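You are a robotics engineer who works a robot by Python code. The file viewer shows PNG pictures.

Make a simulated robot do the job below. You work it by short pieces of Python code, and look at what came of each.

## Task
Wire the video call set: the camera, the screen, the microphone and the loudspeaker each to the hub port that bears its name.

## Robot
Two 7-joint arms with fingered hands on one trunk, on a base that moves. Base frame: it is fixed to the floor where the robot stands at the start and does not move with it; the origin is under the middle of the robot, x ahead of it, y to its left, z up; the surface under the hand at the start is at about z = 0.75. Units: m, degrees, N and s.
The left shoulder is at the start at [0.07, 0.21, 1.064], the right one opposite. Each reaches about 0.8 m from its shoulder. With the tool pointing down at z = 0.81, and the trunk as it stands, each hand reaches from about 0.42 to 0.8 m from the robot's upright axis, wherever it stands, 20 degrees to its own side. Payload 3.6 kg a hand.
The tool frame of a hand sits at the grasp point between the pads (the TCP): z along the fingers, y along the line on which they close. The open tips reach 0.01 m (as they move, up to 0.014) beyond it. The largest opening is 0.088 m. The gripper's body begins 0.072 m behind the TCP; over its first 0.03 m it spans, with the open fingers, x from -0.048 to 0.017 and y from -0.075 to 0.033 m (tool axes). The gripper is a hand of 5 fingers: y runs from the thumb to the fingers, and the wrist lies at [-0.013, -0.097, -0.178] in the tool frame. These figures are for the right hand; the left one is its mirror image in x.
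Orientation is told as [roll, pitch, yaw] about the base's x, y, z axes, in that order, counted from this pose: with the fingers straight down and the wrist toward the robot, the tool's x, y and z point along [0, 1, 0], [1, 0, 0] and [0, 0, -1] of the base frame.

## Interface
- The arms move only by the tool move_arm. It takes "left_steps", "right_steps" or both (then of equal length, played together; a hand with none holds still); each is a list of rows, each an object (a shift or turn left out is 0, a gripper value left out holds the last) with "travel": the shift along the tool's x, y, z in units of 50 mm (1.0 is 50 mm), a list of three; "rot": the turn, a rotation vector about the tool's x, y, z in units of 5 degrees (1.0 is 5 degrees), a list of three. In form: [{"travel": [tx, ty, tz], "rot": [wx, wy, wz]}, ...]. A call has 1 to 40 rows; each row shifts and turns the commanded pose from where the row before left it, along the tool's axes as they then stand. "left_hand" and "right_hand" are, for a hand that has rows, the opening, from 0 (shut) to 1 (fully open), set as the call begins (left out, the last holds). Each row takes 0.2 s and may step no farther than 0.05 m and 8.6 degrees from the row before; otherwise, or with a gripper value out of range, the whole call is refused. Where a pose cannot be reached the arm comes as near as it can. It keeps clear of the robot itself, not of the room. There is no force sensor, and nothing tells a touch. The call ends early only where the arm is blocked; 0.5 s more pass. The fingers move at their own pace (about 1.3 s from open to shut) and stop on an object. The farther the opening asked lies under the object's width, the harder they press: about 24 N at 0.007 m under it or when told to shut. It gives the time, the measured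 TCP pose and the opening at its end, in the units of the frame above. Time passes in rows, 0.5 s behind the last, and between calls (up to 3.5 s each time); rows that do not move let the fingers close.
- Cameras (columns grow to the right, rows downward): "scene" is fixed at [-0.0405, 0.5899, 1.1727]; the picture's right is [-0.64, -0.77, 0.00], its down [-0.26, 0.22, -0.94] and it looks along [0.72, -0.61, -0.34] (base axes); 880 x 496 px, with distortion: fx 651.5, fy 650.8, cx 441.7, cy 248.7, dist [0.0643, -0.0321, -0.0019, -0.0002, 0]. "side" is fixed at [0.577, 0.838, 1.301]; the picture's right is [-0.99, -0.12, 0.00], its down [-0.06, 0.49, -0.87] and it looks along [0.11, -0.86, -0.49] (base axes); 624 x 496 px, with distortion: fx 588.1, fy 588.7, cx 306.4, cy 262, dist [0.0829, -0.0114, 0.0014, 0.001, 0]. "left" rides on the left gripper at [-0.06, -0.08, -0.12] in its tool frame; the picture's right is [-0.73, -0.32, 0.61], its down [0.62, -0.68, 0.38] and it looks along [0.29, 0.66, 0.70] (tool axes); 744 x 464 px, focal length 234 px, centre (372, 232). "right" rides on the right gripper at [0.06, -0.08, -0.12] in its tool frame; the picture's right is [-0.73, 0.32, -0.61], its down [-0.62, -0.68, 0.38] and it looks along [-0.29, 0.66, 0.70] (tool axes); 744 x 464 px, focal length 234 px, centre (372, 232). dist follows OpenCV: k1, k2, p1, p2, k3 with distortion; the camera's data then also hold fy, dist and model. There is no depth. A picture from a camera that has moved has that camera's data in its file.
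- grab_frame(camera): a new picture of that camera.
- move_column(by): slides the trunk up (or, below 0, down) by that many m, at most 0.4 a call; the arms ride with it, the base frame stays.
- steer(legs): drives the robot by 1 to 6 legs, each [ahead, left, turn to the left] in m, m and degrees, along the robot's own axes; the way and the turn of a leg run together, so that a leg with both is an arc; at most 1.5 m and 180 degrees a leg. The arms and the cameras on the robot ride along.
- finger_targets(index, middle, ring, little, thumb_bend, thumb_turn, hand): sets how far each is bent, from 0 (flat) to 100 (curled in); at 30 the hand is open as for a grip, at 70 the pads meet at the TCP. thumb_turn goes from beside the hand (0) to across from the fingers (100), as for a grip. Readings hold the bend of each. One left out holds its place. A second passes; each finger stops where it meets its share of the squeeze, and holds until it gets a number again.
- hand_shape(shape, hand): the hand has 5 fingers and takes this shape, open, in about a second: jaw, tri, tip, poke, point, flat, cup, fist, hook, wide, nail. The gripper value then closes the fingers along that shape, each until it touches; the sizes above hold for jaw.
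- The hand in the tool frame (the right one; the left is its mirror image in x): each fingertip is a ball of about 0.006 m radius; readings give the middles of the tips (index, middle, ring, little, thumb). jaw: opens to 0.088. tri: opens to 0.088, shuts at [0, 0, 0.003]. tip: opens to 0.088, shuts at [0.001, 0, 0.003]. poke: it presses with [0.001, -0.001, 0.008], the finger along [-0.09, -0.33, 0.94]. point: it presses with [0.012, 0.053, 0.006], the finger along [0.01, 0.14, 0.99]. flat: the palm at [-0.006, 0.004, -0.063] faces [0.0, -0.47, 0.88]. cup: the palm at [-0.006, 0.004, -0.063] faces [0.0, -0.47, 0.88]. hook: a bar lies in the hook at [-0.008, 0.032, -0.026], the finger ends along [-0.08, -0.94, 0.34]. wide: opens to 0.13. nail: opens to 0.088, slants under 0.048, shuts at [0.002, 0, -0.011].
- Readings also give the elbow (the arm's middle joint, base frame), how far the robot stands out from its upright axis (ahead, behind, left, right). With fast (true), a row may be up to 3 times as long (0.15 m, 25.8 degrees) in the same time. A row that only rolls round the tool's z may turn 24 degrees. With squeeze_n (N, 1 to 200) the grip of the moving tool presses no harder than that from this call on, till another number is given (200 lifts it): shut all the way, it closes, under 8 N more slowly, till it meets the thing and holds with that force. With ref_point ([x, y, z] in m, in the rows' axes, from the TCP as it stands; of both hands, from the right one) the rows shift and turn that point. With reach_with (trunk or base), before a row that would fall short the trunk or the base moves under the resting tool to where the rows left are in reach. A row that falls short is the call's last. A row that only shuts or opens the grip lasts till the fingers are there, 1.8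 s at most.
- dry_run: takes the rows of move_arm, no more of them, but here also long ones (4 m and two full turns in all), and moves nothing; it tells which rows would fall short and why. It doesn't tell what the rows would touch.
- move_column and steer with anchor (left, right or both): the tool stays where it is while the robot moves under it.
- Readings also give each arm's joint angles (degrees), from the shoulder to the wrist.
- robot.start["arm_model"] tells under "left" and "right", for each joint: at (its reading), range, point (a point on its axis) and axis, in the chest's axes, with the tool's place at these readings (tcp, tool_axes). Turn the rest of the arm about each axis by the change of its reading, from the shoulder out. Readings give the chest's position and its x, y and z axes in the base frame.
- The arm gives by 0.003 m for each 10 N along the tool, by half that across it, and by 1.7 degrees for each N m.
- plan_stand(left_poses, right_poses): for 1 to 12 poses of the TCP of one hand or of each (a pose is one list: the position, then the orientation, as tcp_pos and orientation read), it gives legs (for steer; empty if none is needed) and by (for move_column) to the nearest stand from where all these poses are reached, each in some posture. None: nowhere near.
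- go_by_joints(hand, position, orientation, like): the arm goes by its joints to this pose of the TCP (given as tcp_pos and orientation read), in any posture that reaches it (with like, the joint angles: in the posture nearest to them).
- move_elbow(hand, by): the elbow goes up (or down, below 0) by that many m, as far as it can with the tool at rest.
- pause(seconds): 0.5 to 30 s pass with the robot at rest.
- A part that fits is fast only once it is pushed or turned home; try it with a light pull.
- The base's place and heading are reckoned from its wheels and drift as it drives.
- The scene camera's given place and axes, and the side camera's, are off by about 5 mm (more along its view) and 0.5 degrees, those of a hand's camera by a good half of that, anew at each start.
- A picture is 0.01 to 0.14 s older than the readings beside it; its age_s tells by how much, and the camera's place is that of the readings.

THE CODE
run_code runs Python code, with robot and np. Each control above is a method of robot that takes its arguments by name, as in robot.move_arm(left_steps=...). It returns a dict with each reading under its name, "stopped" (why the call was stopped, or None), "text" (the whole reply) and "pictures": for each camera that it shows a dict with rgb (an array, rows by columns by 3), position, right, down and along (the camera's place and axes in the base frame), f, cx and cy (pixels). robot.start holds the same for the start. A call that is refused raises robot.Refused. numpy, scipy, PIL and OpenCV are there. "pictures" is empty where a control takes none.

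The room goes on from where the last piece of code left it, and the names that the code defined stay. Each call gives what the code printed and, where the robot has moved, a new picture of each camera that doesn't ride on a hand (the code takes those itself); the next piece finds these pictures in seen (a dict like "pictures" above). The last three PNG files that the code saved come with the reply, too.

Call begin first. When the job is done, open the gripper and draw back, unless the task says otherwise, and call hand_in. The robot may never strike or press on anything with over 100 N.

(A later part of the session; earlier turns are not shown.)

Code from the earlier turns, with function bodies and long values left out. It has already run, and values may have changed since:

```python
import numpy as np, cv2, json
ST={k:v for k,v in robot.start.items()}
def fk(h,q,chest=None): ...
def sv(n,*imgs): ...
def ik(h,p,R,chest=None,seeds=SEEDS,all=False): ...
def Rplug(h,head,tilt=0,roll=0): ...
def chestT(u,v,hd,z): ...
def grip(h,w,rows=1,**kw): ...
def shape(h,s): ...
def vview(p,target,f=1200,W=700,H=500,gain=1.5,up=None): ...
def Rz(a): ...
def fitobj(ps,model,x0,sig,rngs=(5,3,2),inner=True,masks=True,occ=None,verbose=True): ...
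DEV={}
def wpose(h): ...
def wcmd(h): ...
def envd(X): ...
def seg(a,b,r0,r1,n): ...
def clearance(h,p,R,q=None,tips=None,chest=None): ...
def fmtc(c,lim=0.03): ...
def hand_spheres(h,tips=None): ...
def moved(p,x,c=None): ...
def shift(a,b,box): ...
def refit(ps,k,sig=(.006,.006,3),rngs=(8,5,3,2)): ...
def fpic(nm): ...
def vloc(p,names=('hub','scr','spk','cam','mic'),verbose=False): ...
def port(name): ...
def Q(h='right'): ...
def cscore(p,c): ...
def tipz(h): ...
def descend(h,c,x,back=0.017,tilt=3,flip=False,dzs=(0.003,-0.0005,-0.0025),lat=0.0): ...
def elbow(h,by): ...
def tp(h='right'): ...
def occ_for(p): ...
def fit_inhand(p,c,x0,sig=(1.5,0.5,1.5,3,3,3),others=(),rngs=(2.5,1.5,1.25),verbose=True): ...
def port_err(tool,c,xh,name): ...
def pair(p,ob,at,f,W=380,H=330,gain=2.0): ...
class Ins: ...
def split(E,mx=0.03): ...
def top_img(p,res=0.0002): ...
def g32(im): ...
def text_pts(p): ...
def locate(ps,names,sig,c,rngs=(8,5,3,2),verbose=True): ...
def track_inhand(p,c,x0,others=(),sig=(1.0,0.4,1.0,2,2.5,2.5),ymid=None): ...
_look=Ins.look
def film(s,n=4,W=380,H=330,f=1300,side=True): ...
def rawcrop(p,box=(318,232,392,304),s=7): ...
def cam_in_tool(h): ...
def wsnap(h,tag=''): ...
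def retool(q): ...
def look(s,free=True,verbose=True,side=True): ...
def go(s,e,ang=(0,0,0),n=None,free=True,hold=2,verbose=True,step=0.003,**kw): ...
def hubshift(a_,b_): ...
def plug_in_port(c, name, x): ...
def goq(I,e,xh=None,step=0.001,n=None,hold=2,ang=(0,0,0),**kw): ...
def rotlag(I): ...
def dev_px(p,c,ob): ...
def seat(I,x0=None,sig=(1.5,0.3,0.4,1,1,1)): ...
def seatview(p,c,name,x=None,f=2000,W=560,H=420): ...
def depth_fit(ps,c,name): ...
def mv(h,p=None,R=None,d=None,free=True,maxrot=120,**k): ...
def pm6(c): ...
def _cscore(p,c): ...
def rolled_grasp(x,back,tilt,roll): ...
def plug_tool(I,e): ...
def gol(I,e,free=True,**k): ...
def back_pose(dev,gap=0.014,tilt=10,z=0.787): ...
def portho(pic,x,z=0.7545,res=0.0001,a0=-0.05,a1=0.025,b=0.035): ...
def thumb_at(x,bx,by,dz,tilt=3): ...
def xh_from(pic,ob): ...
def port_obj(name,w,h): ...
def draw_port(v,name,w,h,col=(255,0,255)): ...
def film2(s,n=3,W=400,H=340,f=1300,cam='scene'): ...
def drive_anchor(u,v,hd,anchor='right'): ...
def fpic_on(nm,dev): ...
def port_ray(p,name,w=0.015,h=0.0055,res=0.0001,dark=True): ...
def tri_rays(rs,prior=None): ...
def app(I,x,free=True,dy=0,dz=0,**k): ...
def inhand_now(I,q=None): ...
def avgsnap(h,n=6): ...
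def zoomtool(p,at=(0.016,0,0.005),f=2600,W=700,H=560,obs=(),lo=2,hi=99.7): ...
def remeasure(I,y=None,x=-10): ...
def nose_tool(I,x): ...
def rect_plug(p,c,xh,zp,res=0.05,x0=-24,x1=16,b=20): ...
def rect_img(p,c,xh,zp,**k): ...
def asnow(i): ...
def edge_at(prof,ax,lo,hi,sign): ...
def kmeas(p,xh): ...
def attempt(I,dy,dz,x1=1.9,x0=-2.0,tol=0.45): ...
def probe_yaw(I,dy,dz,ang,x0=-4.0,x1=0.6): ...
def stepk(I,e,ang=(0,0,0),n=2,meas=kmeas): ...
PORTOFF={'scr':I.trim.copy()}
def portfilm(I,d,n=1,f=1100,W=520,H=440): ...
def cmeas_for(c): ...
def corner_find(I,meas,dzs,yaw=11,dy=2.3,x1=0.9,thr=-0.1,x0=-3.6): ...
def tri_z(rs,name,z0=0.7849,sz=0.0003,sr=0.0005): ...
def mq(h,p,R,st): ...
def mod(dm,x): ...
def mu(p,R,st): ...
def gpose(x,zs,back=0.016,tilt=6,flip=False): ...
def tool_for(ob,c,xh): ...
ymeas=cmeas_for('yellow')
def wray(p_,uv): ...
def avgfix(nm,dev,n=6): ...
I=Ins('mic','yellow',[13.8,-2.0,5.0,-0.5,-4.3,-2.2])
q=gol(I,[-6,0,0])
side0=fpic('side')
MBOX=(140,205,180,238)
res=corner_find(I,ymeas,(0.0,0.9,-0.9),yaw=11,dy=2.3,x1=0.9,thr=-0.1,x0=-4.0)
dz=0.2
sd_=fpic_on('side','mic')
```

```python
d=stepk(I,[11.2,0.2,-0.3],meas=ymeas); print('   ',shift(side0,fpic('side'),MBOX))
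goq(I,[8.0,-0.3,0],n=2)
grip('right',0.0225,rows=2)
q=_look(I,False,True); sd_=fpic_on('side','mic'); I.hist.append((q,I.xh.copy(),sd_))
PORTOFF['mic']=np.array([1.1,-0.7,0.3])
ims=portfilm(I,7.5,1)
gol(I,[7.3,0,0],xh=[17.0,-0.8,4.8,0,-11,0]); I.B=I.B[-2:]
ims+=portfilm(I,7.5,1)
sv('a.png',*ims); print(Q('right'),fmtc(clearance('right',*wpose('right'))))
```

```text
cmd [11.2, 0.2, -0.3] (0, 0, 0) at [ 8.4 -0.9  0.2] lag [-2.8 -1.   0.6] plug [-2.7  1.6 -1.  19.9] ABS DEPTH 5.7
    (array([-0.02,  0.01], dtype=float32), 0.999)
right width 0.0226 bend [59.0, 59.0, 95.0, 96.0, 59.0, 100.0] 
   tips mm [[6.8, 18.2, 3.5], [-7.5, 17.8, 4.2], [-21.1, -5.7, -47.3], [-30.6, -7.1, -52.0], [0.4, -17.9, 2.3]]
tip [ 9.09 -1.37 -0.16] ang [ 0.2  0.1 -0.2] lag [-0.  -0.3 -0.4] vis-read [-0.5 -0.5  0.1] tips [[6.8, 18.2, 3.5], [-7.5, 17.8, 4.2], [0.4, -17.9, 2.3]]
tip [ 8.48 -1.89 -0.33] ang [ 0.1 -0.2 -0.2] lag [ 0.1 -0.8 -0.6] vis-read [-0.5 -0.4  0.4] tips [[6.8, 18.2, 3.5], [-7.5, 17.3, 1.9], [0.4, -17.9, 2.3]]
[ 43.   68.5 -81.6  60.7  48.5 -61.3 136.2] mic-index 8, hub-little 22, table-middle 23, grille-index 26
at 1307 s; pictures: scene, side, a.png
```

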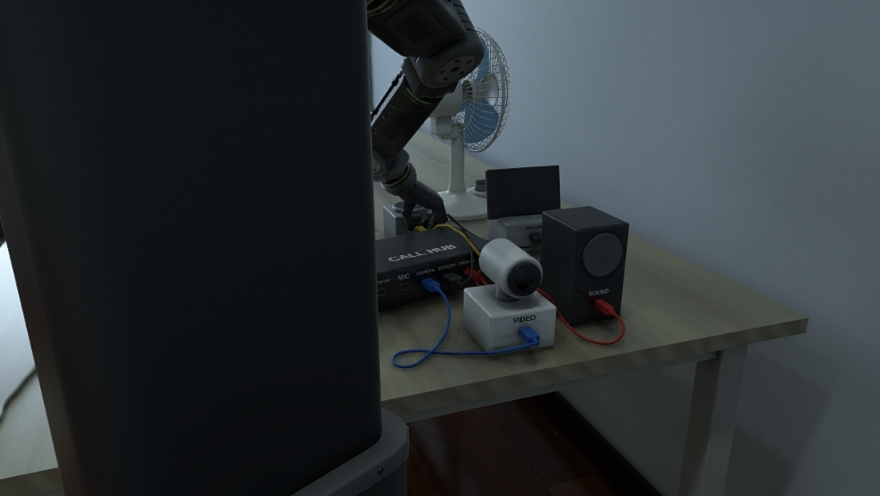

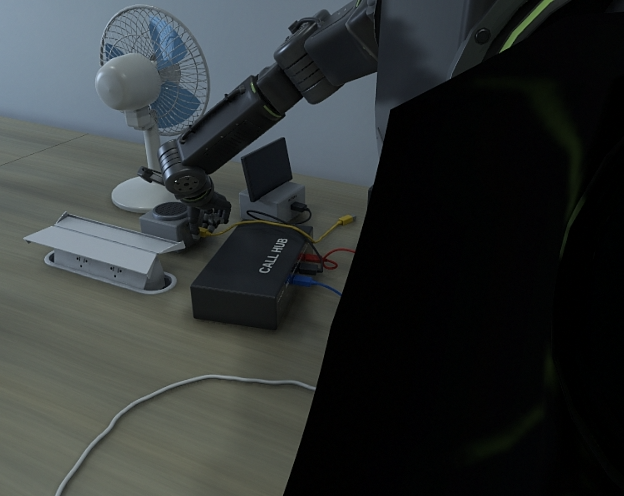

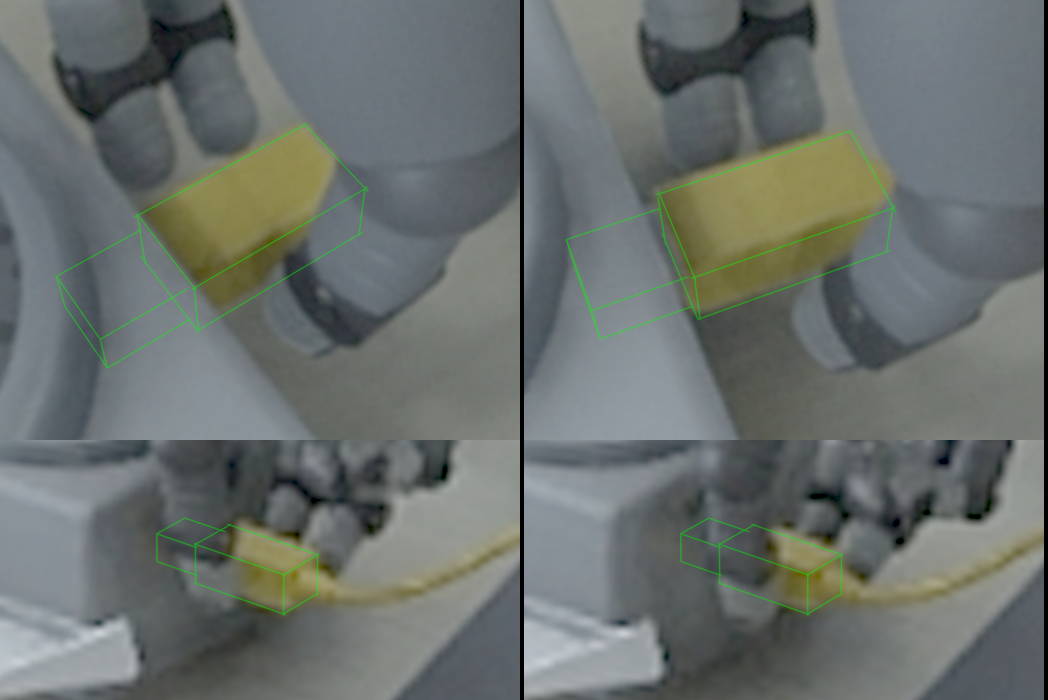

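```python
grip('right',0,squeeze_n=18)
ims=[]
for xx in (10.0,12.0,13.8,15.3):
    goq(I,[xx,0.0,0.0],n=2); q=_look(I,False,False); sd_=fpic_on('side','mic'); I.hist.append((q,I.xh.copy(),sd_)); sh=shift(side0,fpic('side'),MBOX)
    print(xx,'at',(I.e-I.trim).round(1),'lag',I.lag.round(1),sh,tp()[0])
    ims+=portfilm(I,10,1,W=400,H=380)
    if abs(sh[0][0])>0.4 or I.lag[0]<-5.5: break
sv('a.png',*ims[-3:]); print(Q('right'))
```

```text
right width 0.0118 bend [65.0, 66.0, 97.0, 98.0, 65.0, 100.0] 
   tips mm [[8.1, 11.8, 2.2], [-7.7, 11.2, 3.4], [-21.3, -5.7, -49.2], [-29.6, -7.3, -54.0], [0.5, -11.4, 2.2]]
10.0 at [ 8.4 -1.1 -0.3] lag [-1.6 -1.1 -0.3] (array([-0.05, -0.03], dtype=float32), 0.999) [[6.4, 10.1, 2.9], [-7.1, 10.3, 3.1], [-0.6, -11.9, 2.1]]
12.0 at [11.3 -2.1 -0.8] lag [-0.7 -2.1 -0.8] (array([-0.45, -0.09], dtype=float32), 0.954) [[6.4, 10.1, 2.9], [-7.1, 10.3, 3.1], [-1.9, -10.7, 1.7]]
[ 43.3  68.1 -81.4  59.7  48.7 -61.3 135.1]
at 1311 s; pictures: scene, side, a.png
```

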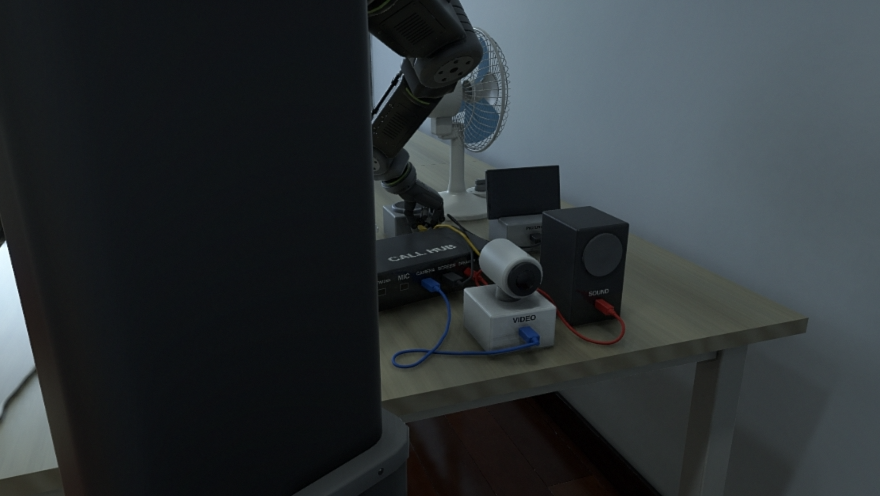

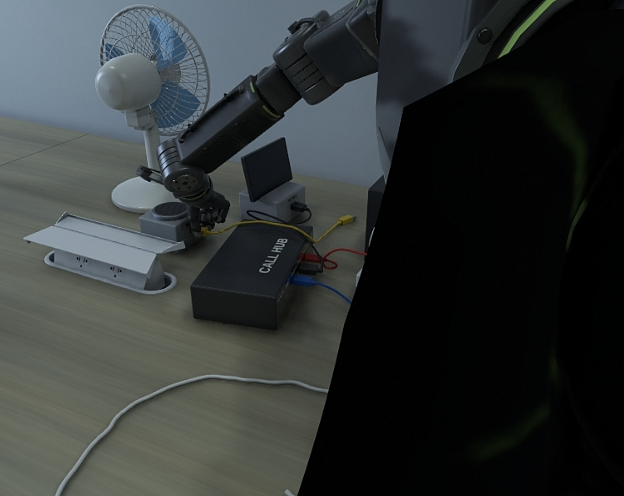

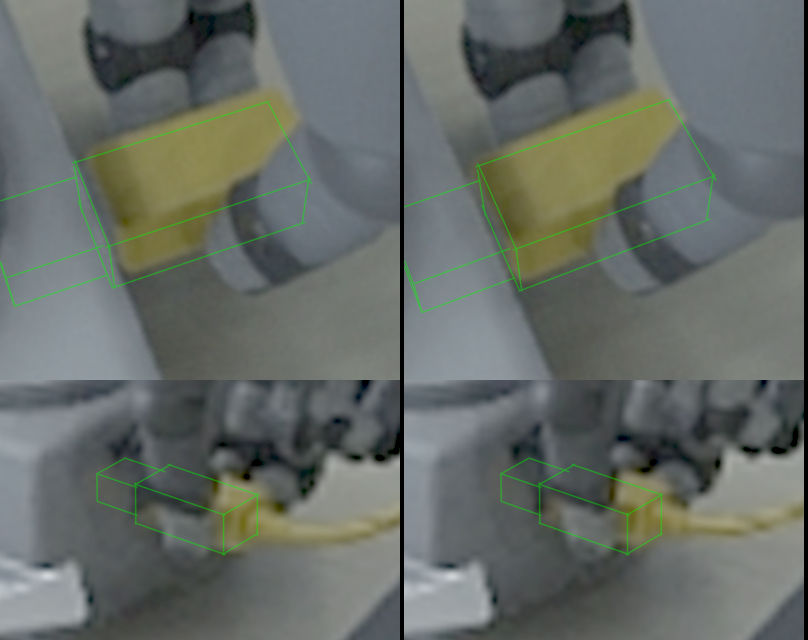

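```python
s1=fpic('side')
a_=vview(side0,np.array([0.95,0.175,0.785]),4500,600,440,2.2)['rgb']; b_=vview(s1,np.array([0.95,0.175,0.785]),4500,600,440,2.2)['rgb']
ga=cv2.cvtColor(a_,cv2.COLOR_RGB2GRAY); gb=cv2.cvtColor(b_,cv2.COLOR_RGB2GRAY)
sv('a.png',b_,np.dstack([ga,gb,gb]))
qa,qb=I.hist[-2][0],I.hist[-1][0]
ga=cv2.cvtColor(qa['rgb'],cv2.COLOR_RGB2GRAY); gb=cv2.cvtColor(qb['rgb'],cv2.COLOR_RGB2GRAY)
sv('b.png',cv2.resize(np.dstack([ga,gb,gb])[60:380,60:480],None,fx=2.5,fy=2.5,interpolation=cv2.INTER_CUBIC))
print((qb['read'][0]-qa['read'][0])*1000, (wpose('right')[0]-wcmd('right')[0])*1000)
for box in ((140,205,160,235),(158,200,190,220),(165,220,182,240)): print(shift(side0,s1,box))
```

```text
[ 3.0217 -0.2387  0.0491] [ 0.1987 -2.7103 -0.3621]
(array([-0.5 ,  0.02], dtype=float32), 0.998)
(array([-1.41,  0.18], dtype=float32), 0.916)
(array([-0.4 , -0.02], dtype=float32), 0.951)
at 1311 s; pictures: a.png, b.png
```

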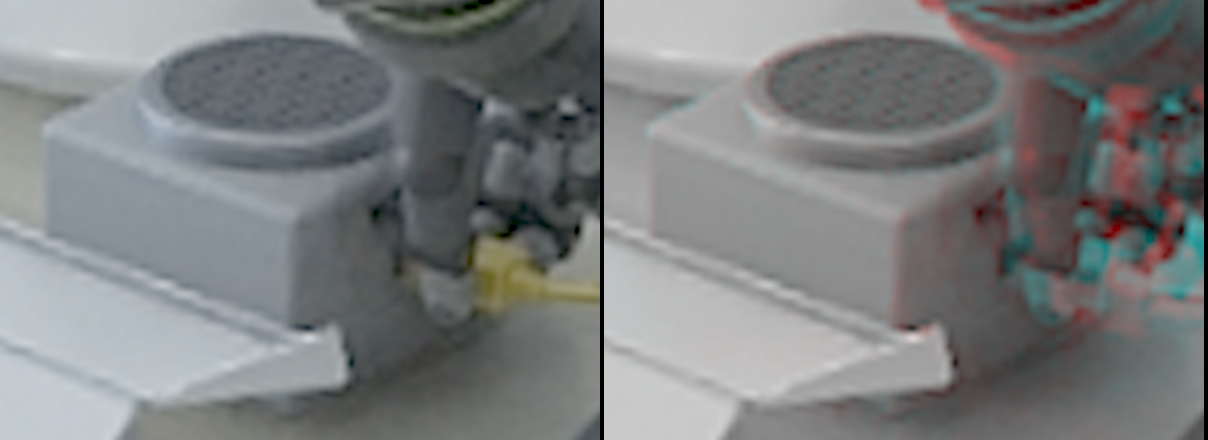

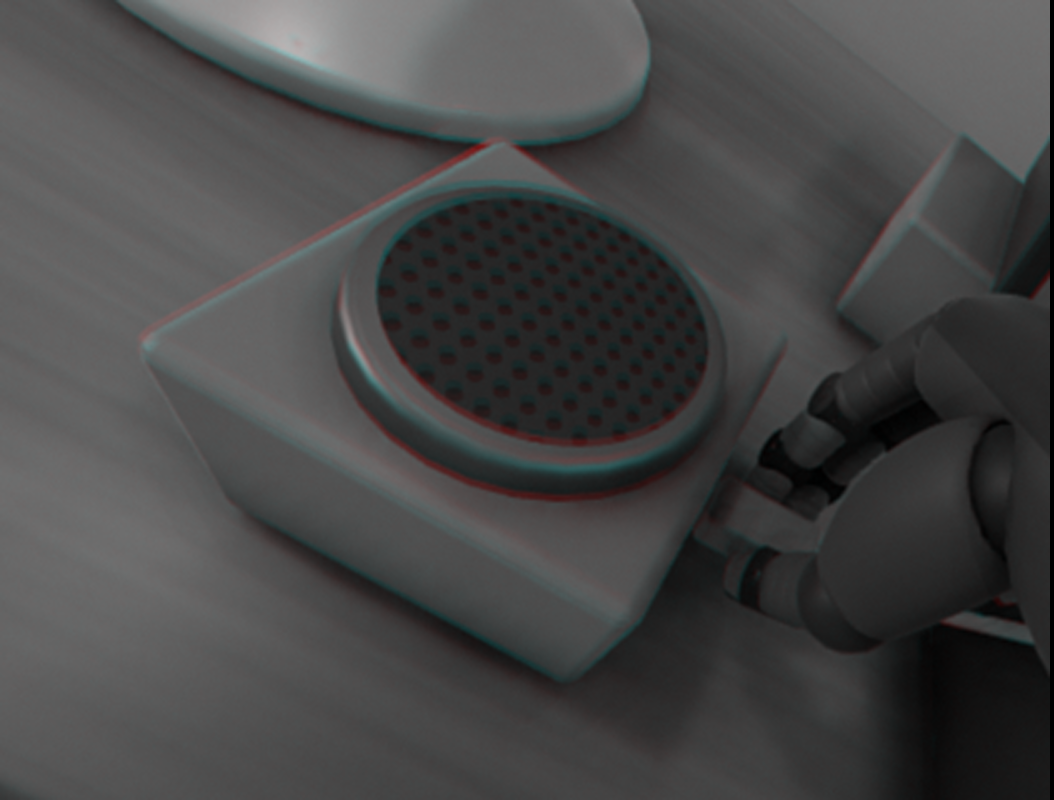

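```python
def micstate():
    s=fpic('side'); return shift(side0,s,(140,205,160,235))[0]
ims=[]
for xx in (12.0,13.3,14.6,15.9):
    goq(I,[xx,-1.5,-0.1],n=2); q=_look(I,False,False); sd_=fpic_on('side','mic'); I.hist.append((q,I.xh.copy(),sd_)); sh=micstate()
    print(xx,'at',(I.e-I.trim).round(1),'lag',I.lag.round(1),'readlag',((wpose('right')[0]-wcmd('right')[0])*1000).round(1),sh,tp()[0])
    ims+=portfilm(I,10,1,W=400,H=380)
    if abs(sh[0])>1.3: break
sv('a.png',*ims[-3:]); print(Q('right'))
```

```text
12.0 at [11.5 -2.5 -1.2] lag [-0.5 -1.1 -1.1] readlag [ 0.3 -1.5 -0.6] [-0.51  0.03] [[6.4, 10.1, 2.9], [-7.1, 10.3, 3.1], [-2.0, -11.6, 1.8]]
13.3 at [10.9 -2.2 -1.6] lag [-2.4 -0.8 -1.5] readlag [-0.4 -1.1 -1.4] [-0.89 -0.02] [[6.7, 9.1, 2.8], [-9.1, 11.1, 2.8], [-1.1, -11.6, 2.9]]
14.6 at [13.2 -1.3 -1.2] lag [-1.4  0.1 -1.1] readlag [-0.8 -1.2 -0.4] [-1.17 -0.05] [[6.7, 9.1, 2.8], [-9.1, 11.1, 2.8], [-1.1, -11.6, 2.9]]
15.9 at [14.  -1.7  0.2] lag [-1.9 -0.3  0.2] readlag [-0.2 -1.4  0.3] [-1.83 -0.15] [[6.7, 9.1, 2.8], [-9.1, 11.1, 2.8], [-1.1, -11.6, 2.9]]
[ 43.5  67.3 -81.2  58.2  48.9 -60.9 134.1]
at 1314 s; pictures: scene, side, a.png
```

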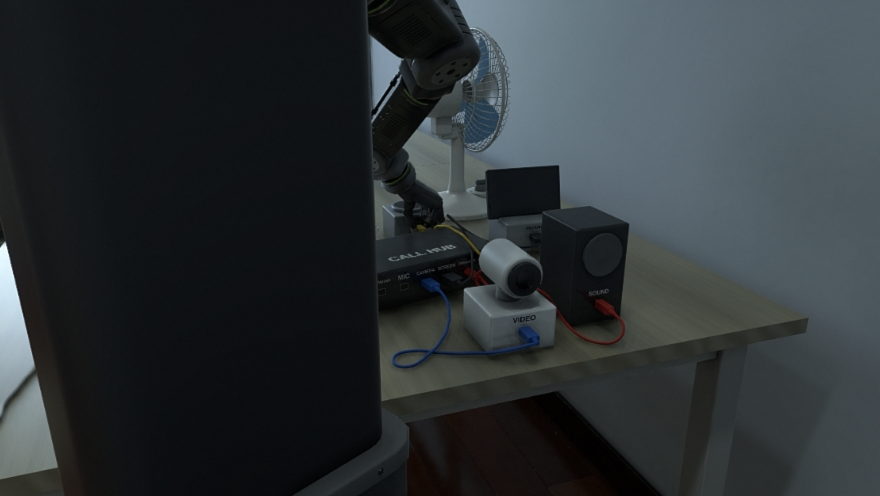

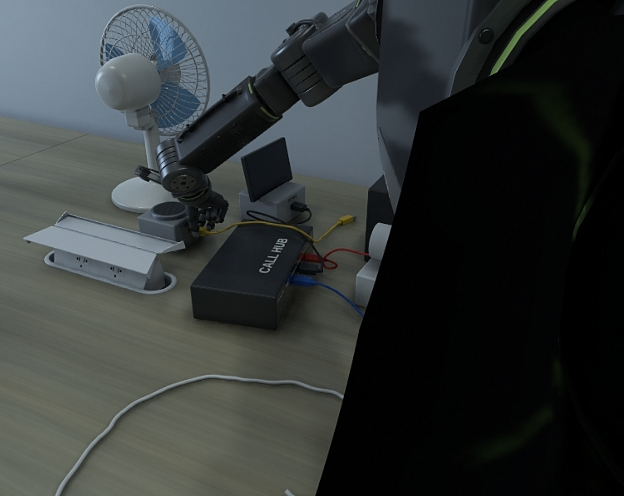

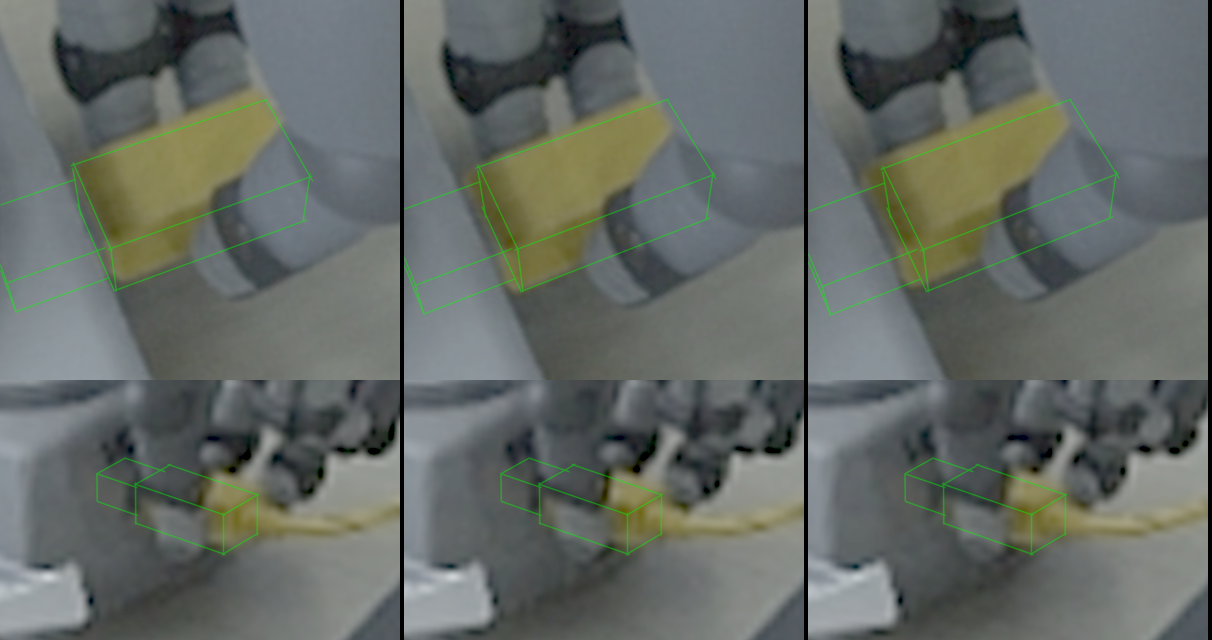

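```python
goq(I,[13.6,-1.6,-0.1],n=2)
grip('right',0.018,rows=2); grip('right',0.026,rows=2)
DEV['mic'][0]+=0.004
mv('right',d=[-0.003,0,0.014],ignore=('mic','grille'),free=False,step=0.004)
mv('right',d=[-0.012,0,0.04],ignore=('mic','grille'),free=False)
mv('right',np.array([0.85,0.125,0.865]),Rplug('right',25,10),hold=2)
q=avgsnap('right'); qv=vloc(q,names=('hub','scr')); refit([qv,fpic('side')],'mic')
x=locate([q],['mic'],[.0015]*3+[.0015]*3,q['tool'][0],rngs=(4,2,1.5),verbose=False); q2=moved(q,x,q['tool'][0]); q2['tool']=(q['tool'][0]+x[:3],q['tool'][1])
sd2=fpic_on('side','mic')
xx=fitobj([q2,sd2],lambda x:plug_in_port('yellow','mic',x),[8.6,-1.5,0.3,0,0,0],(2,1,.4,2,2,2),rngs=(3,2,1.25),masks=False,occ=occ_for(q2))
sv('a.png',seatview(q2,'yellow','mic',xx,f=2200,W=560,H=380),seatview(sd2,'yellow','mic',xx,f=8000,W=560,H=380))
```

```text
right width 0.018 bend [62.0, 63.0, 97.0, 98.0, 61.0, 100.0] 
   tips mm [[6.6, 14.9, 4.2], [-8.2, 14.6, 3.9], [-20.7, -6.5, -48.4], [-31.5, -6.6, -54.3], [0.6, -15.8, 2.2]]
right width 0.0244 bend [58.0, 58.0, 95.0, 96.0, 59.0, 100.0] 
   tips mm [[6.7, 18.8, 4.1], [-7.2, 19.4, 3.5], [-21.5, -6.4, -46.1], [-30.4, -6.3, -52.1], [0.5, -19.7, 2.0]]
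right at [0.8954 0.1717 0.8   ] hd 0.9 err [-0.1 -1.5 -0.6] [ 0.1 -0.1  0.1] marg 19 | mic-index 10
right at [0.8832 0.1727 0.8403] hd 0.9 err [-0.4 -0.6 -0.3] [ 0.1 -0.1  0.1] marg 14 | 
right at [0.8492 0.1234 0.8657] hd 25.0 err [-0.8 -1.6  0.7] [ 0.2 -0.   0.1] marg 36 | 
fit [0.9165 0.1735 0.4697] n 208 med 0.47
mic moved from start by mm [62.3 -4. ] deg -0.4
fit [10.9439 -0.1557  1.096   1.3685  2.433   1.7426] n 78 med 0.11
at 1322 s; pictures: scene, side, a.png
```

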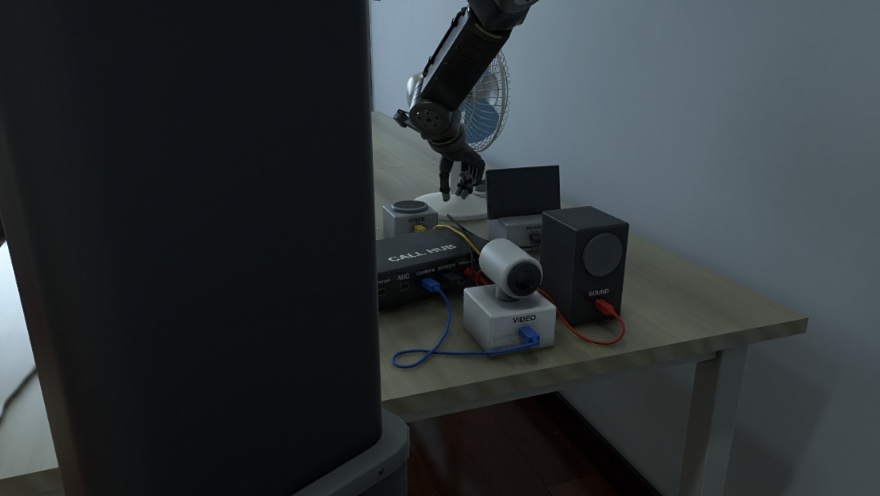

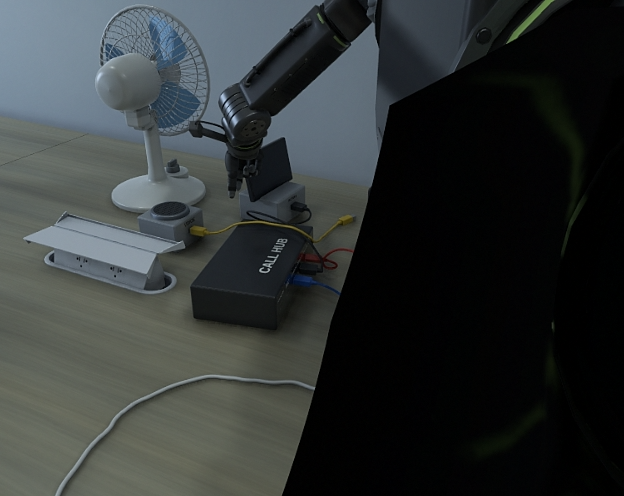

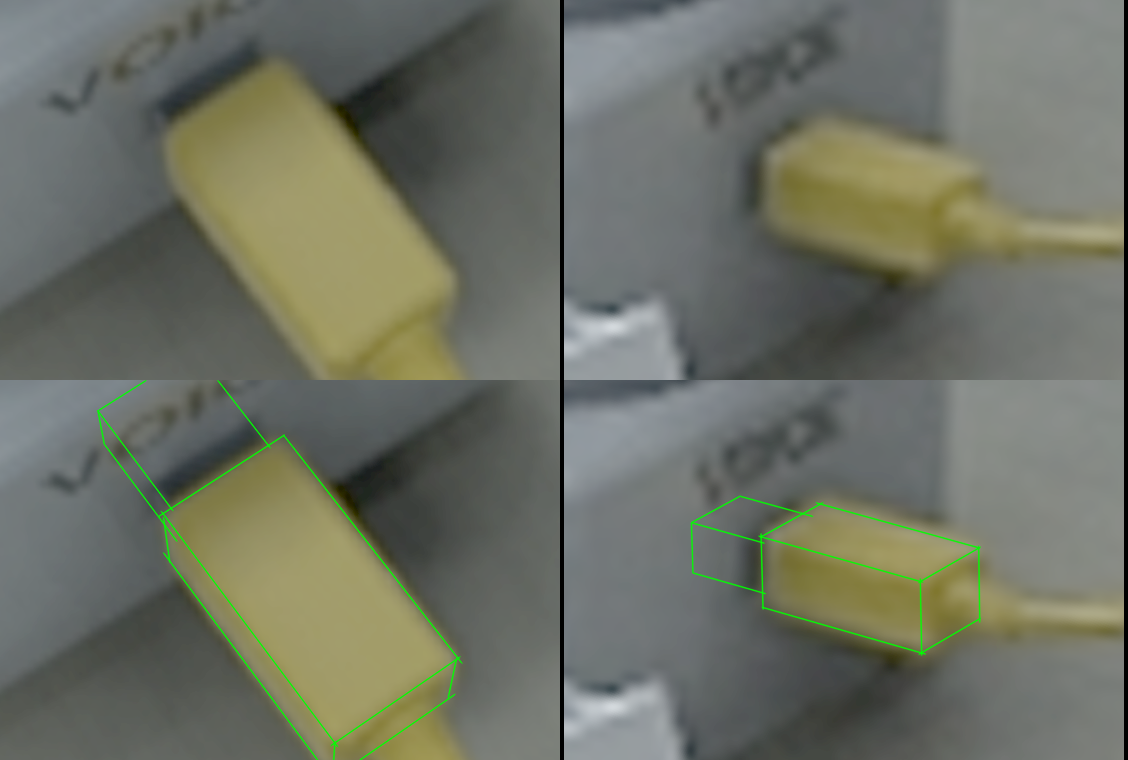

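```python
import time as _t
XS=xx.copy()
pm_,hm_=port('mic'); Rm=Rz(hm_)
plug_mid=pm_+Rm@[(XS[0]-13.3-15.5)*1e-3,XS[1]*1e-3,0.0008]
RR_=Rplug('right',hm_+180,-12); pR=plug_mid-RR_@[0,0,0.0042]
print(pR,fmtc(clearance('right',pR,RR_),0.04),fmtc(clearance('right',pR+[0.004,0,0],RR_),0.02))
def body(h,p_,R_,q=None,chest=None,tips=None):
    S,N=hand_spheres(h,tips); X=np.c_[S[:,:3]@R_.T+p_,S[:,3]]
    if q is not None:
        pts=fk(h,q,chest)[2]; X=np.vstack([X,np.array(seg(pts[5],pts[3],.052,.065,7)+seg(pts[3],pts[1],.07,.065,5))])
    return X
def gap(A,B): return float((np.linalg.norm(A[:,None,:3]-B[None,:,:3],axis=2)-A[:,None,3]-B[None,:,3]).min())
tipsL=np.array([[-0.001,-0.001,0.002],[0.007,-0.005,-0.05],[0.021,-0.005,-0.05],[0.031,-0.005,-0.055],[0.0,-0.02,-0.02]])
SL=[[60,40,-40,60,30,-30,0],[70,20,-70,40,70,-30,0],[40,70,-60,50,90,-30,-20],[60,60,-90,50,140,-50,-100]]
for st in [(0.25,v_,h_,z_) for v_ in (0.22,0.30,0.38) for h_ in (-15,0) for z_ in (1.10,1.18)]:
    print(st,mu(pR,RR_,st))
print(ST['left_fingertips'],Q('left'))
```

```text
[0.8978 0.1732 0.7896] grille-little -4, mic-ring 2, panel-flange 20, table-index 26 grille-little -4, mic-middle 1, panel-flange 20
(0.25, 0.22, -15, 1.1) (-99, None)
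(0.25, 0.22, -15, 1.18) (-99, None)
(0.25, 0.22, 0, 1.1) (-99, None)
(0.25, 0.22, 0, 1.18) (-99, None)
(0.25, 0.3, -15, 1.1) (-99, None)
(0.25, 0.3, -15, 1.18) (-99, None)
(0.25, 0.3, 0, 1.1) (24, array([ 77.,  24., -92.,  46., 122., -56., -86.]))
(0.25, 0.3, 0, 1.18) (-99, None)
(0.25, 0.38, -15, 1.1) (-99, None)
(0.25, 0.38, -15, 1.18) (-99, None)
(0.25, 0.38, 0, 1.1) (18, array([ 77.,  29., -92.,  41., 127., -62., -96.]))
(0.25, 0.38, 0, 1.18) (-99, None)
[[-0.0065, 0.0166, 0.0031], [0.0082, 0.0179, 0.0038], [0.0215, -0.0052, -0.0469], [0.03, -0.0074, -0.0515], [0.0001, -0.0189, 0.0026]] [ 117.    64.2 -120.2  113.    69.3  -54.2   52.1]
at 1322 s; pictures: none, as the robot has not moved
```

```python
SG=[[77,24,-92,46,122,-56,-86],[60,10,-40,45,60,-40,-40],[50,40,-40,50,-40,50,90],[70,20,-70,45,70,-30,0],[70,30,-90,45,60,-60,120]]
def mg(h,p_,R_,st,seeds=SG):
    out=ik(h,p_,R_,chestT(*st),seeds,all=True)
    return (int(out[0][0]),out[0][1].round(0)) if out else (-99,None)
t0=_t.time()
for st in [(0.25,v_,h_,z_) for v_ in (0.24,0.32,0.40) for h_ in (-10,0,10) for z_ in (1.06,1.14)]:
    r=[]
    for tl in (-12,-20):
        R_=Rplug('right',hm_+180,tl); r.append(mg('right',plug_mid-R_@[0,0,0.0042],R_,st,SG[:3]))
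    print(st,r)
print(_t.time()-t0)
```

```text
(0.25, 0.24, -10, 1.06) [(-99, None), (27, array([ 80.,   5., -90.,  41., 116., -52., -84.]))]
(0.25, 0.24, -10, 1.14) [(-99, None), (16, array([ 71.,  -6., -88.,  19., -60.,  52.,  79.]))]
(0.25, 0.24, 0, 1.06) [(29, array([  85.,   19., -103.,   50.,  -51.,   52.,  101.])), (37, array([ 84.,  25., -99.,  62., -62.,  43., 106.]))]
(0.25, 0.24, 0, 1.14) [(29, array([ 75.,  13., -98.,  37., -52.,  51.,  92.])), (40, array([ 73.,  20., -95.,  52., -63.,  41.,  97.]))]
(0.25, 0.24, 10, 1.06) [(33, array([  86.,   38., -102.,   67.,  -57.,   47.,  109.])), (40, array([ 83.,  43., -97.,  76., -69.,  40., 114.]))]
(0.25, 0.24, 10, 1.14) [(36, array([ 75.,  34., -97.,  59., -58.,  44., 101.])), (44, array([ 71.,  39., -93.,  68., -70.,  36., 106.]))]
(0.25, 0.32, -10, 1.06) [(9, array([  81.,   -2.,  -89.,   11.,  125.,  -72., -100.])), (28, array([  83.,   13., -100.,   42.,  -49.,   53.,   86.]))]
(0.25, 0.32, -10, 1.14) [(-99, None), (21, array([ 73.,   4., -92.,  23., -53.,  55.,  74.]))]
(0.25, 0.32, 0, 1.06) [(25, array([  86.,   27., -104.,   51.,  -46.,   56.,   93.])), (34, array([  84.,   33., -100.,   62.,  -55.,   46.,   95.]))]
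(0.25, 0.32, 0, 1.14) [(26, array([ 75.,  22., -99.,  38., -47.,  55.,  84.])), (36, array([ 74.,  29., -95.,  53., -55.,  44.,  86.]))]
(0.25, 0.32, 10, 1.06) [(29, array([  86.,   47., -102.,   67.,  -52.,   51.,   99.])), (37, array([ 83.,  52., -97.,  76., -61.,  44., 101.]))]
(0.25, 0.32, 10, 1.14) [(32, array([ 75.,  42., -98.,  58., -51.,  48.,  91.])), (41, array([ 71.,  47., -92.,  68., -60.,  40.,  92.]))]
(0.25, 0.4, -10, 1.06) [(-99, None), (21, array([  83.,   17., -100.,   35.,  -43.,   60.,   75.]))]
(0.25, 0.4, -10, 1.14) [(-99, None), (-99, None)]
(0.25, 0.4, 0, 1.06) [(18, array([  86.,   32., -105.,   44.,  -41.,   63.,   82.])), (28, array([  85.,   39., -101.,   57.,  -47.,   52.,   83.]))]
(0.25, 0.4, 0, 1.14) [(17, array([ 74.,  25., -97.,  29., -44.,  64.,  73.])), (30, array([ 74.,  34., -96.,  47., -46.,  51.,  74.]))]
(0.25, 0.4, 10, 1.06) [(23, array([  86.,   53., -103.,   61.,  -46.,   58.,   87.])), (31, array([ 82.,  58., -97.,  71., -53.,  49.,  88.]))]
(0.25, 0.4, 10, 1.14) [(26, array([ 74.,  47., -99.,  52., -44.,  55.,  79.])), (35, array([ 70.,  53., -93.,  62., -50.,  46.,  78.]))]
4.090510368347168
at 1322 s; pictures: none, as the robot has not moved
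```

```python
shape('left','poke'); tipsL=np.array(ST['left_fingertips']); print((tipsL*1000).round(1),ST['left_bend'])
tipP=np.array([-0.001,-0.001,0.002])
gc=np.r_[DEV['mic'][:2],0]+Rm@[0.045,0,0]
cands=[]
RR_=Rplug('right',hm_+180,-15); pR=plug_mid-RR_@[0,0,0.0042]
BR=body('right',pR,RR_)
for cpt in ((0.0,0.015),(0.015,0.012),(0.018,0.0)):
  C_=gc+Rm@[cpt[0],cpt[1],0]+[0,0,0.8225+0.006]
  for hd in (-100,-115,-130,-145,-160,-175):
    for tl in (-40,-25,-10,0,15):
      for rl in (-30,-15,0,15):
        R_=Rplug('left',hd,tl,rl); p_=C_-R_@tipsL[0]
        BL=body('left',p_,R_); g=gap(BL,BR)
        if g<0.012: continue
        cl=clearance('left',p_,R_); S_,N_=hand_spheres('left'); X=S_[:,:3]@R_.T+p_; D=envd(X); far=np.linalg.norm(S_[:,:3]-tipsL[0],axis=1)>0.012
        ce=min(float((d-S_[:,3])[far].min()) for d in D.values())
        w=p_+R_@[0.013,-0.097,-0.178]
        fdir=R_@np.array([0.09,-0.33,0.94])
        if ce>0.002: cands.append((np.linalg.norm(w-[0.32,0.5,1.12]),cpt,hd,tl,rl,round(g*1000),round(ce*1000),fdir.round(2),w.round(3),p_,R_))
cands.sort(key=lambda a:a[0]); print(len(cands))
for c_ in cands[:25]: print(round(c_[0],3),*c_[1:9])
```

```text
[[ -0.8   3.9   3.8]
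 [  7.2  -3.2 -35.4]
 [ 20.9  -6.4 -40.8]
 [ 33.9  -6.  -46.7]
 [ -9.3   0.9 -32.1]] [68.0, 90.0, 91.0, 93.0, 100.0, 92.0]
149
0.607 (0.015, 0.012) -115 15 15 12 15 [-0.14 -0.11 -0.98] [0.873 0.301 0.969]
0.612 (0.015, 0.012) -145 -10 15 12 15 [ 0.16  0.21 -0.96] [0.879 0.294 0.978]
0.616 (0.0, 0.015) -130 15 15 16 15 [-0.16 -0.07 -0.98] [0.891 0.326 0.969]
0.63 (0.015, 0.012) -145 0 15 21 16 [ 0.03  0.11 -0.99] [0.905 0.312 0.978]
0.631 (0.015, 0.012) -130 15 15 24 15 [-0.16 -0.07 -0.98] [0.906 0.324 0.969]
0.634 (0.015, 0.012) -160 -10 15 20 15 [ 0.21  0.16 -0.96] [0.91  0.316 0.978]
0.637 (0.018, 0.0) -145 0 15 19 16 [ 0.03  0.11 -0.99] [0.908 0.3   0.978]
0.637 (0.018, 0.0) -130 15 15 19 15 [-0.16 -0.07 -0.98] [0.91  0.312 0.969]
0.64 (0.015, 0.012) -115 15 0 19 13 [-0.37 -0.   -0.93] [0.91  0.283 1.001]
0.641 (0.018, 0.0) -160 -10 15 19 15 [ 0.21  0.16 -0.96] [0.913 0.304 0.978]
0.641 (0.015, 0.012) -145 -10 0 17 12 [ 0.02  0.41 -0.91] [0.904 0.258 1.01 ]
0.642 (0.018, 0.0) -175 -25 0 12 11 [ 0.45  0.37 -0.81] [0.907 0.269 0.999]
0.644 (0.0, 0.015) -145 0 0 14 13 [-0.12  0.32 -0.94] [0.915 0.279 1.01 ]
0.644 (0.015, 0.012) -130 0 0 17 13 [-0.19  0.28 -0.94] [0.908 0.261 1.01 ]
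0.644 (0.0, 0.015) -160 0 15 16 16 [ 0.06  0.1  -0.99] [0.925 0.329 0.978]
0.646 (0.0, 0.015) -130 15 0 20 13 [-0.35  0.09 -0.93] [0.923 0.3   1.001]
0.647 (0.018, 0.0) -115 15 0 18 13 [-0.37 -0.   -0.93] [0.914 0.271 1.001]
0.648 (0.0, 0.015) -145 15 15 22 15 [-0.17 -0.03 -0.98] [0.929 0.34  0.969]
0.649 (0.018, 0.0) -145 -10 0 16 12 [ 0.02  0.41 -0.91] [0.907 0.246 1.01 ]
0.65 (0.0, 0.015) -175 -10 15 12 15 [ 0.24  0.1  -0.96] [0.931 0.331 0.978]
0.651 (0.018, 0.0) -130 0 0 17 13 [-0.19  0.28 -0.94] [0.911 0.249 1.01 ]
0.652 (0.015, 0.012) -160 -25 -15 13 7 [ 0.27  0.66 -0.7 ] [0.898 0.214 1.019]
0.654 (0.0, 0.015) -100 15 -15 14 9 [-0.58 -0.06 -0.81] [0.92  0.258 1.021]
0.655 (0.015, 0.012) -160 -10 0 22 12 [ 0.12  0.4  -0.91] [0.925 0.275 1.01 ]
0.659 (0.015, 0.012) -145 0 0 25 13 [-0.12  0.32 -0.94] [0.93  0.277 1.01 ]
at 1324 s; pictures: scene, side
```

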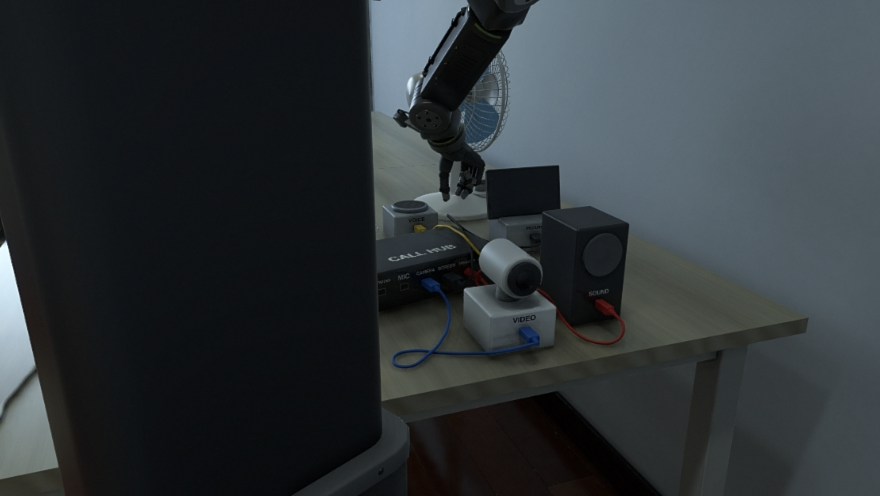

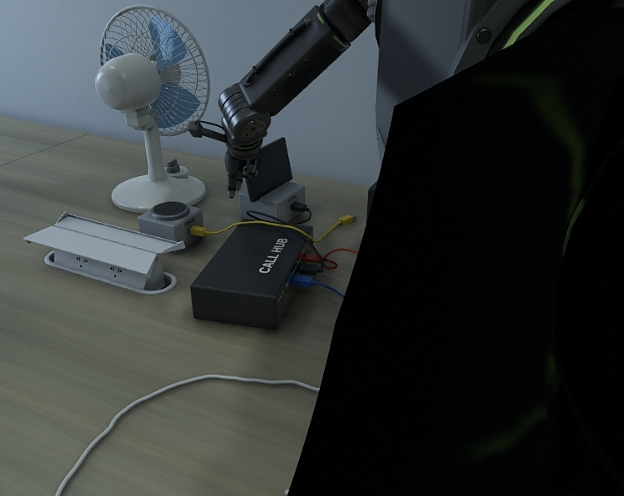

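```python
tipsPoke=tipsL.copy()
shape('left','point'); tipsPoint=np.array(ST['left_fingertips']); print((tipsPoint*1000).round(1),ST['left_bend'])
cands=[]
for nm,tipsL in (('poke',tipsPoke),('point',tipsPoint)):
 S_,N_=hand_spheres('left',tipsL); far=np.linalg.norm(S_[:,:3]-tipsL[0],axis=1)>0.012
 for cpt in ((0.0,0.018),(0.017,0.013)):
  C_=gc+Rm@[cpt[0],cpt[1],0]+[0,0,0.8225+0.006]
  for hd in (-100,-110,-120,-130,-140,-150,-160):
    for tl in (-25,-10,0,15,30):
      for rl in (0,15,30,40):
        R_=Rplug('left',hd,tl,rl); p_=C_-R_@tipsL[0]
        BL=body('left',p_,R_,tips=tipsL); g=gap(BL,BR)
        if g<0.015: continue
        X=S_[:,:3]@R_.T+p_; D=envd(X)
        ce=min(float((d-S_[:,3])[far].min()) for d in D.values())
        w=p_+R_@[0.013,-0.097,-0.178]
        fdir=R_@(np.array([0.09,-0.33,0.94]) if nm=='poke' else np.array([0,0.14,0.99]))
        if ce>0.004: cands.append((np.linalg.norm(w-[0.32,0.5,1.12]),nm,cpt,hd,tl,rl,round(g*1000),round(ce*1000),fdir.round(2),w.round(3),p_,R_))
cands.sort(key=lambda a:a[0]); print(len(cands))
for c_ in cands[:30]: print(round(c_[0],3),*c_[1:10])
```

```text
[[-11.   54.   -1.2]
 [  8.   -5.5 -45.5]
 [ 20.9  -8.9 -46.8]
 [ 31.8  -9.6 -49.2]
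 [-15.5  27.7 -22.5]] [28.0, 98.0, 96.0, 95.0, 99.0, 58.0]
117
0.589 point (0.017, 0.013) -160 -25 15 19 9 [ 0.52 -0.2  -0.83] [0.864 0.347 0.954]
0.596 point (0.017, 0.013) -140 0 15 18 4 [ 0.25 -0.3  -0.92] [0.874 0.349 0.96 ]
0.598 point (0.017, 0.013) -150 -10 15 20 9 [ 0.34 -0.25 -0.91] [0.876 0.35  0.962]
0.598 poke (0.0, 0.018) -110 30 15 18 9 [-0.22 -0.34 -0.92] [0.868 0.335 0.948]
0.601 point (0.017, 0.013) -160 -25 0 18 10 [ 0.44  0.01 -0.9 ] [0.877 0.311 0.999]
0.602 point (0.017, 0.013) -140 -10 0 16 11 [ 0.22  0.   -0.97] [0.876 0.298 1.007]
0.602 poke (0.017, 0.013) -110 30 30 17 11 [ 0.   -0.42 -0.91] [0.861 0.339 0.908]
0.603 point (0.017, 0.013) -120 15 0 15 6 [-0.01 -0.29 -0.96] [0.882 0.322 0.993]
0.605 point (0.0, 0.018) -160 -10 15 15 7 [ 0.29 -0.31 -0.91] [0.889 0.37  0.962]
0.606 poke (0.017, 0.013) -140 0 40 16 14 [ 0.29 -0.21 -0.93] [0.864 0.345 0.903]
0.607 poke (0.0, 0.018) -120 30 30 19 9 [-0.07 -0.41 -0.91] [0.872 0.362 0.908]
0.607 poke (0.017, 0.013) -150 -10 30 15 16 [ 0.3  -0.02 -0.95] [0.874 0.332 0.935]
0.608 poke (0.017, 0.013) -140 0 30 17 17 [ 0.19 -0.08 -0.98] [0.874 0.332 0.935]
0.615 poke (0.017, 0.013) -130 15 40 21 12 [ 0.16 -0.34 -0.93] [0.873 0.354 0.895]
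0.615 poke (0.017, 0.013) -110 30 15 21 13 [-0.22 -0.34 -0.92] [0.885 0.33  0.948]
0.615 poke (0.0, 0.018) -130 15 15 18 15 [-0.16 -0.07 -0.98] [0.891 0.329 0.969]
0.615 poke (0.017, 0.013) -120 15 15 18 15 [-0.15 -0.1  -0.98] [0.886 0.31  0.969]
0.616 poke (0.017, 0.013) -130 15 30 23 17 [ 0.04 -0.24 -0.97] [0.884 0.345 0.927]
0.616 point (0.017, 0.013) -150 -10 0 22 11 [ 0.22 -0.04 -0.97] [0.897 0.314 1.007]
0.618 point (0.017, 0.013) -140 0 0 21 11 [ 0.09 -0.11 -0.99] [0.9   0.318 1.005]
0.619 poke (0.0, 0.018) -120 30 15 21 12 [-0.28 -0.29 -0.92] [0.895 0.349 0.948]
0.62 point (0.017, 0.013) -150 0 15 24 4 [ 0.2  -0.34 -0.92] [0.903 0.365 0.96 ]
0.62 poke (0.017, 0.013) -150 -10 15 17 15 [ 0.18  0.2  -0.96] [0.891 0.303 0.978]
0.622 point (0.017, 0.013) -160 -10 15 26 9 [ 0.29 -0.31 -0.91] [0.906 0.365 0.962]
0.622 point (0.017, 0.013) -130 15 0 22 6 [-0.06 -0.29 -0.96] [0.907 0.337 0.993]
0.622 poke (0.0, 0.018) -140 15 40 17 6 [ 0.1  -0.37 -0.93] [0.887 0.375 0.895]
0.623 poke (0.0, 0.018) -140 15 30 18 16 [-0.   -0.24 -0.97] [0.896 0.364 0.927]
0.624 poke (0.017, 0.013) -120 30 30 26 12 [-0.07 -0.41 -0.91] [0.889 0.357 0.908]
0.624 poke (0.017, 0.013) -140 0 15 20 16 [ 0.02  0.12 -0.99] [0.896 0.307 0.978]
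0.624 poke (0.0, 0.018) -110 30 0 20 10 [-0.44 -0.26 -0.86] [0.902 0.323 0.979]
at 1325 s; pictures: scene, side
```

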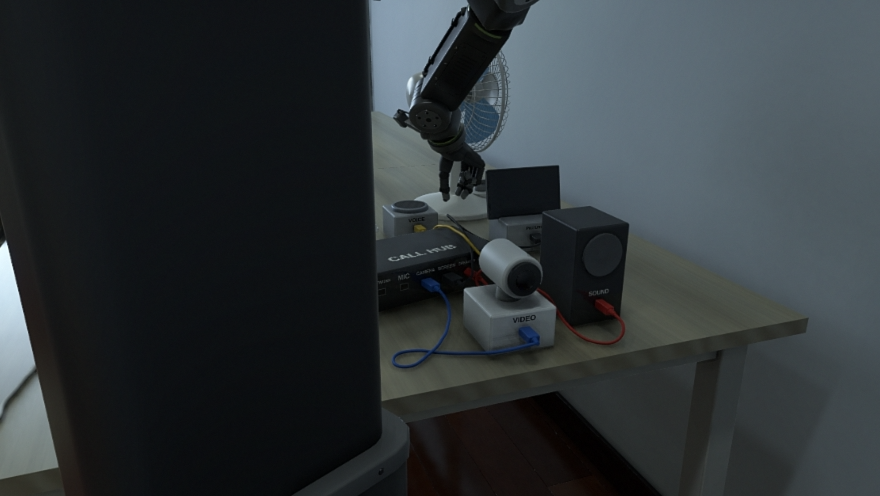

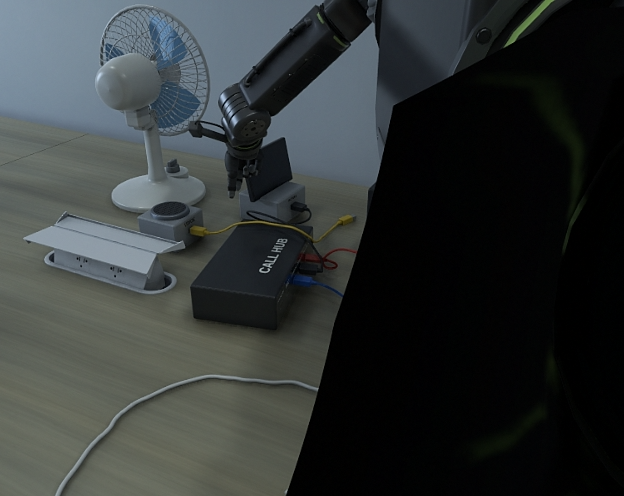

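```python
shape('left','poke'); tipsL=np.array(ST['left_fingertips'])
C_=gc+Rm@[0.017,0.013,0]+[0,0,0.8225+0.006]
LP={k:(C_-Rplug('left',*k)@tipsL[0],Rplug('left',*k)) for k in ((-140,0,30),(-130,15,30),(-110,30,30),(-120,15,15))}
for st in [(0.25,v_,h_,z_) for v_ in (0.24,0.30) for h_ in (-6,0) for z_ in (1.10,1.16)]:
    mR,qR=mg('right',pR,RR_,st,SG[:3])
    if qR is None: print(st,'right no'); continue
    cR=clearance('right',pR,RR_,qR,chest=chestT(*st)); BRq=body('right',pR,RR_,qR,chestT(*st))
    print(st,'R',mR,qR,fmtc({k:v for k,v in cR.items() if v[1] in('forearm','upper','flange','hcam')},0.06))
    for k,(p_,R_) in LP.items():
        mL,qL=mg('left',p_,R_,st,SG[:4])
        if qL is None: continue
        print('     L',k,mL,qL,'gap',round(gap(body('left',p_,R_,qL,chestT(*st)),BRq)*1000),fmtc({k_:v for k_,v in clearance('left',p_,R_,qL,chest=chestT(*st)).items() if v[1] in('forearm','upper','flange','hcam')},0.05))
```

```text
(0.25, 0.24, -6, 1.1) R 28 [ 79.   6. -98.  35. -53.  53.  92.] panel-forearm 18
     L (-140, 0, 30) 41 [ 74.  18. -93.  48. -39.  14. 118.] gap 18 
     L (-130, 15, 30) 39 [ 72.  16. -88.  41. -31.  21. 119.] gap 24 
     L (-110, 30, 30) 43 [ 71.  20. -92.  51.  -3.   6. 110.] gap 17 
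     L (-120, 15, 15) 36 [ 74.  14. -83.  44.  93. -28.  -1.] gap 19 
(0.25, 0.24, -6, 1.16) right no
(0.25, 0.24, 0, 1.1) R 33 [ 80.  20. -99.  51. -56.  47.  99.] panel-forearm 17
     L (-140, 0, 30) 26 [ 71.   3. -80.  31. -47.  24. 113.] gap 18 
     L (-130, 15, 30) 9 [ 69.  -7. -39.  11. 105. -38. -68.] gap 24 
     L (-110, 30, 30) 29 [ 70.   7. -87.  36. -20.  13. 121.] gap 17 
     L (-120, 15, 15) 17 [  80.   -4. -107.   20.  -40.   28.  151.] gap 19 
(0.25, 0.24, 0, 1.16) R 33 [ 72.  14. -95.  39. -56.  47.  90.] panel-forearm 18
(0.25, 0.3, -6, 1.1) R 26 [  79.   13. -100.   37.  -48.   55.   86.] panel-forearm 9
     L (-140, 0, 30) 30 [ 73.   7. -91.  38. -44.  14. 123.] gap 18 
     L (-130, 15, 30) 27 [ 71.   5. -83.  30. -38.  22. 121.] gap 24 
     L (-110, 30, 30) 33 [ 71.  10. -92.  42.  -7.   4. 114.] gap 17 
     L (-120, 15, 15) 24 [ 76.   1. -86.  29.  99. -27.  -5.] gap 19 
(0.25, 0.3, -6, 1.16) R 9 [  70.    0.  -81.   11.  119.  -61. -107.] panel-forearm 16
     L (-110, 30, 30) 9 [ 59.  -7. -28.  12. 112. -24. -71.] gap 17 
(0.25, 0.3, 0, 1.1) R 31 [  80.   26. -100.   52.  -51.   50.   92.] panel-forearm 14
     L (-110, 30, 30) 13 [ 68.  -9. -72.  16. -36.  19. 120.] gap 17 
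(0.25, 0.3, 0, 1.16) R 31 [ 72.  21. -97.  41. -51.  50.  84.] panel-forearm 10
at 1327 s; pictures: scene, side
```

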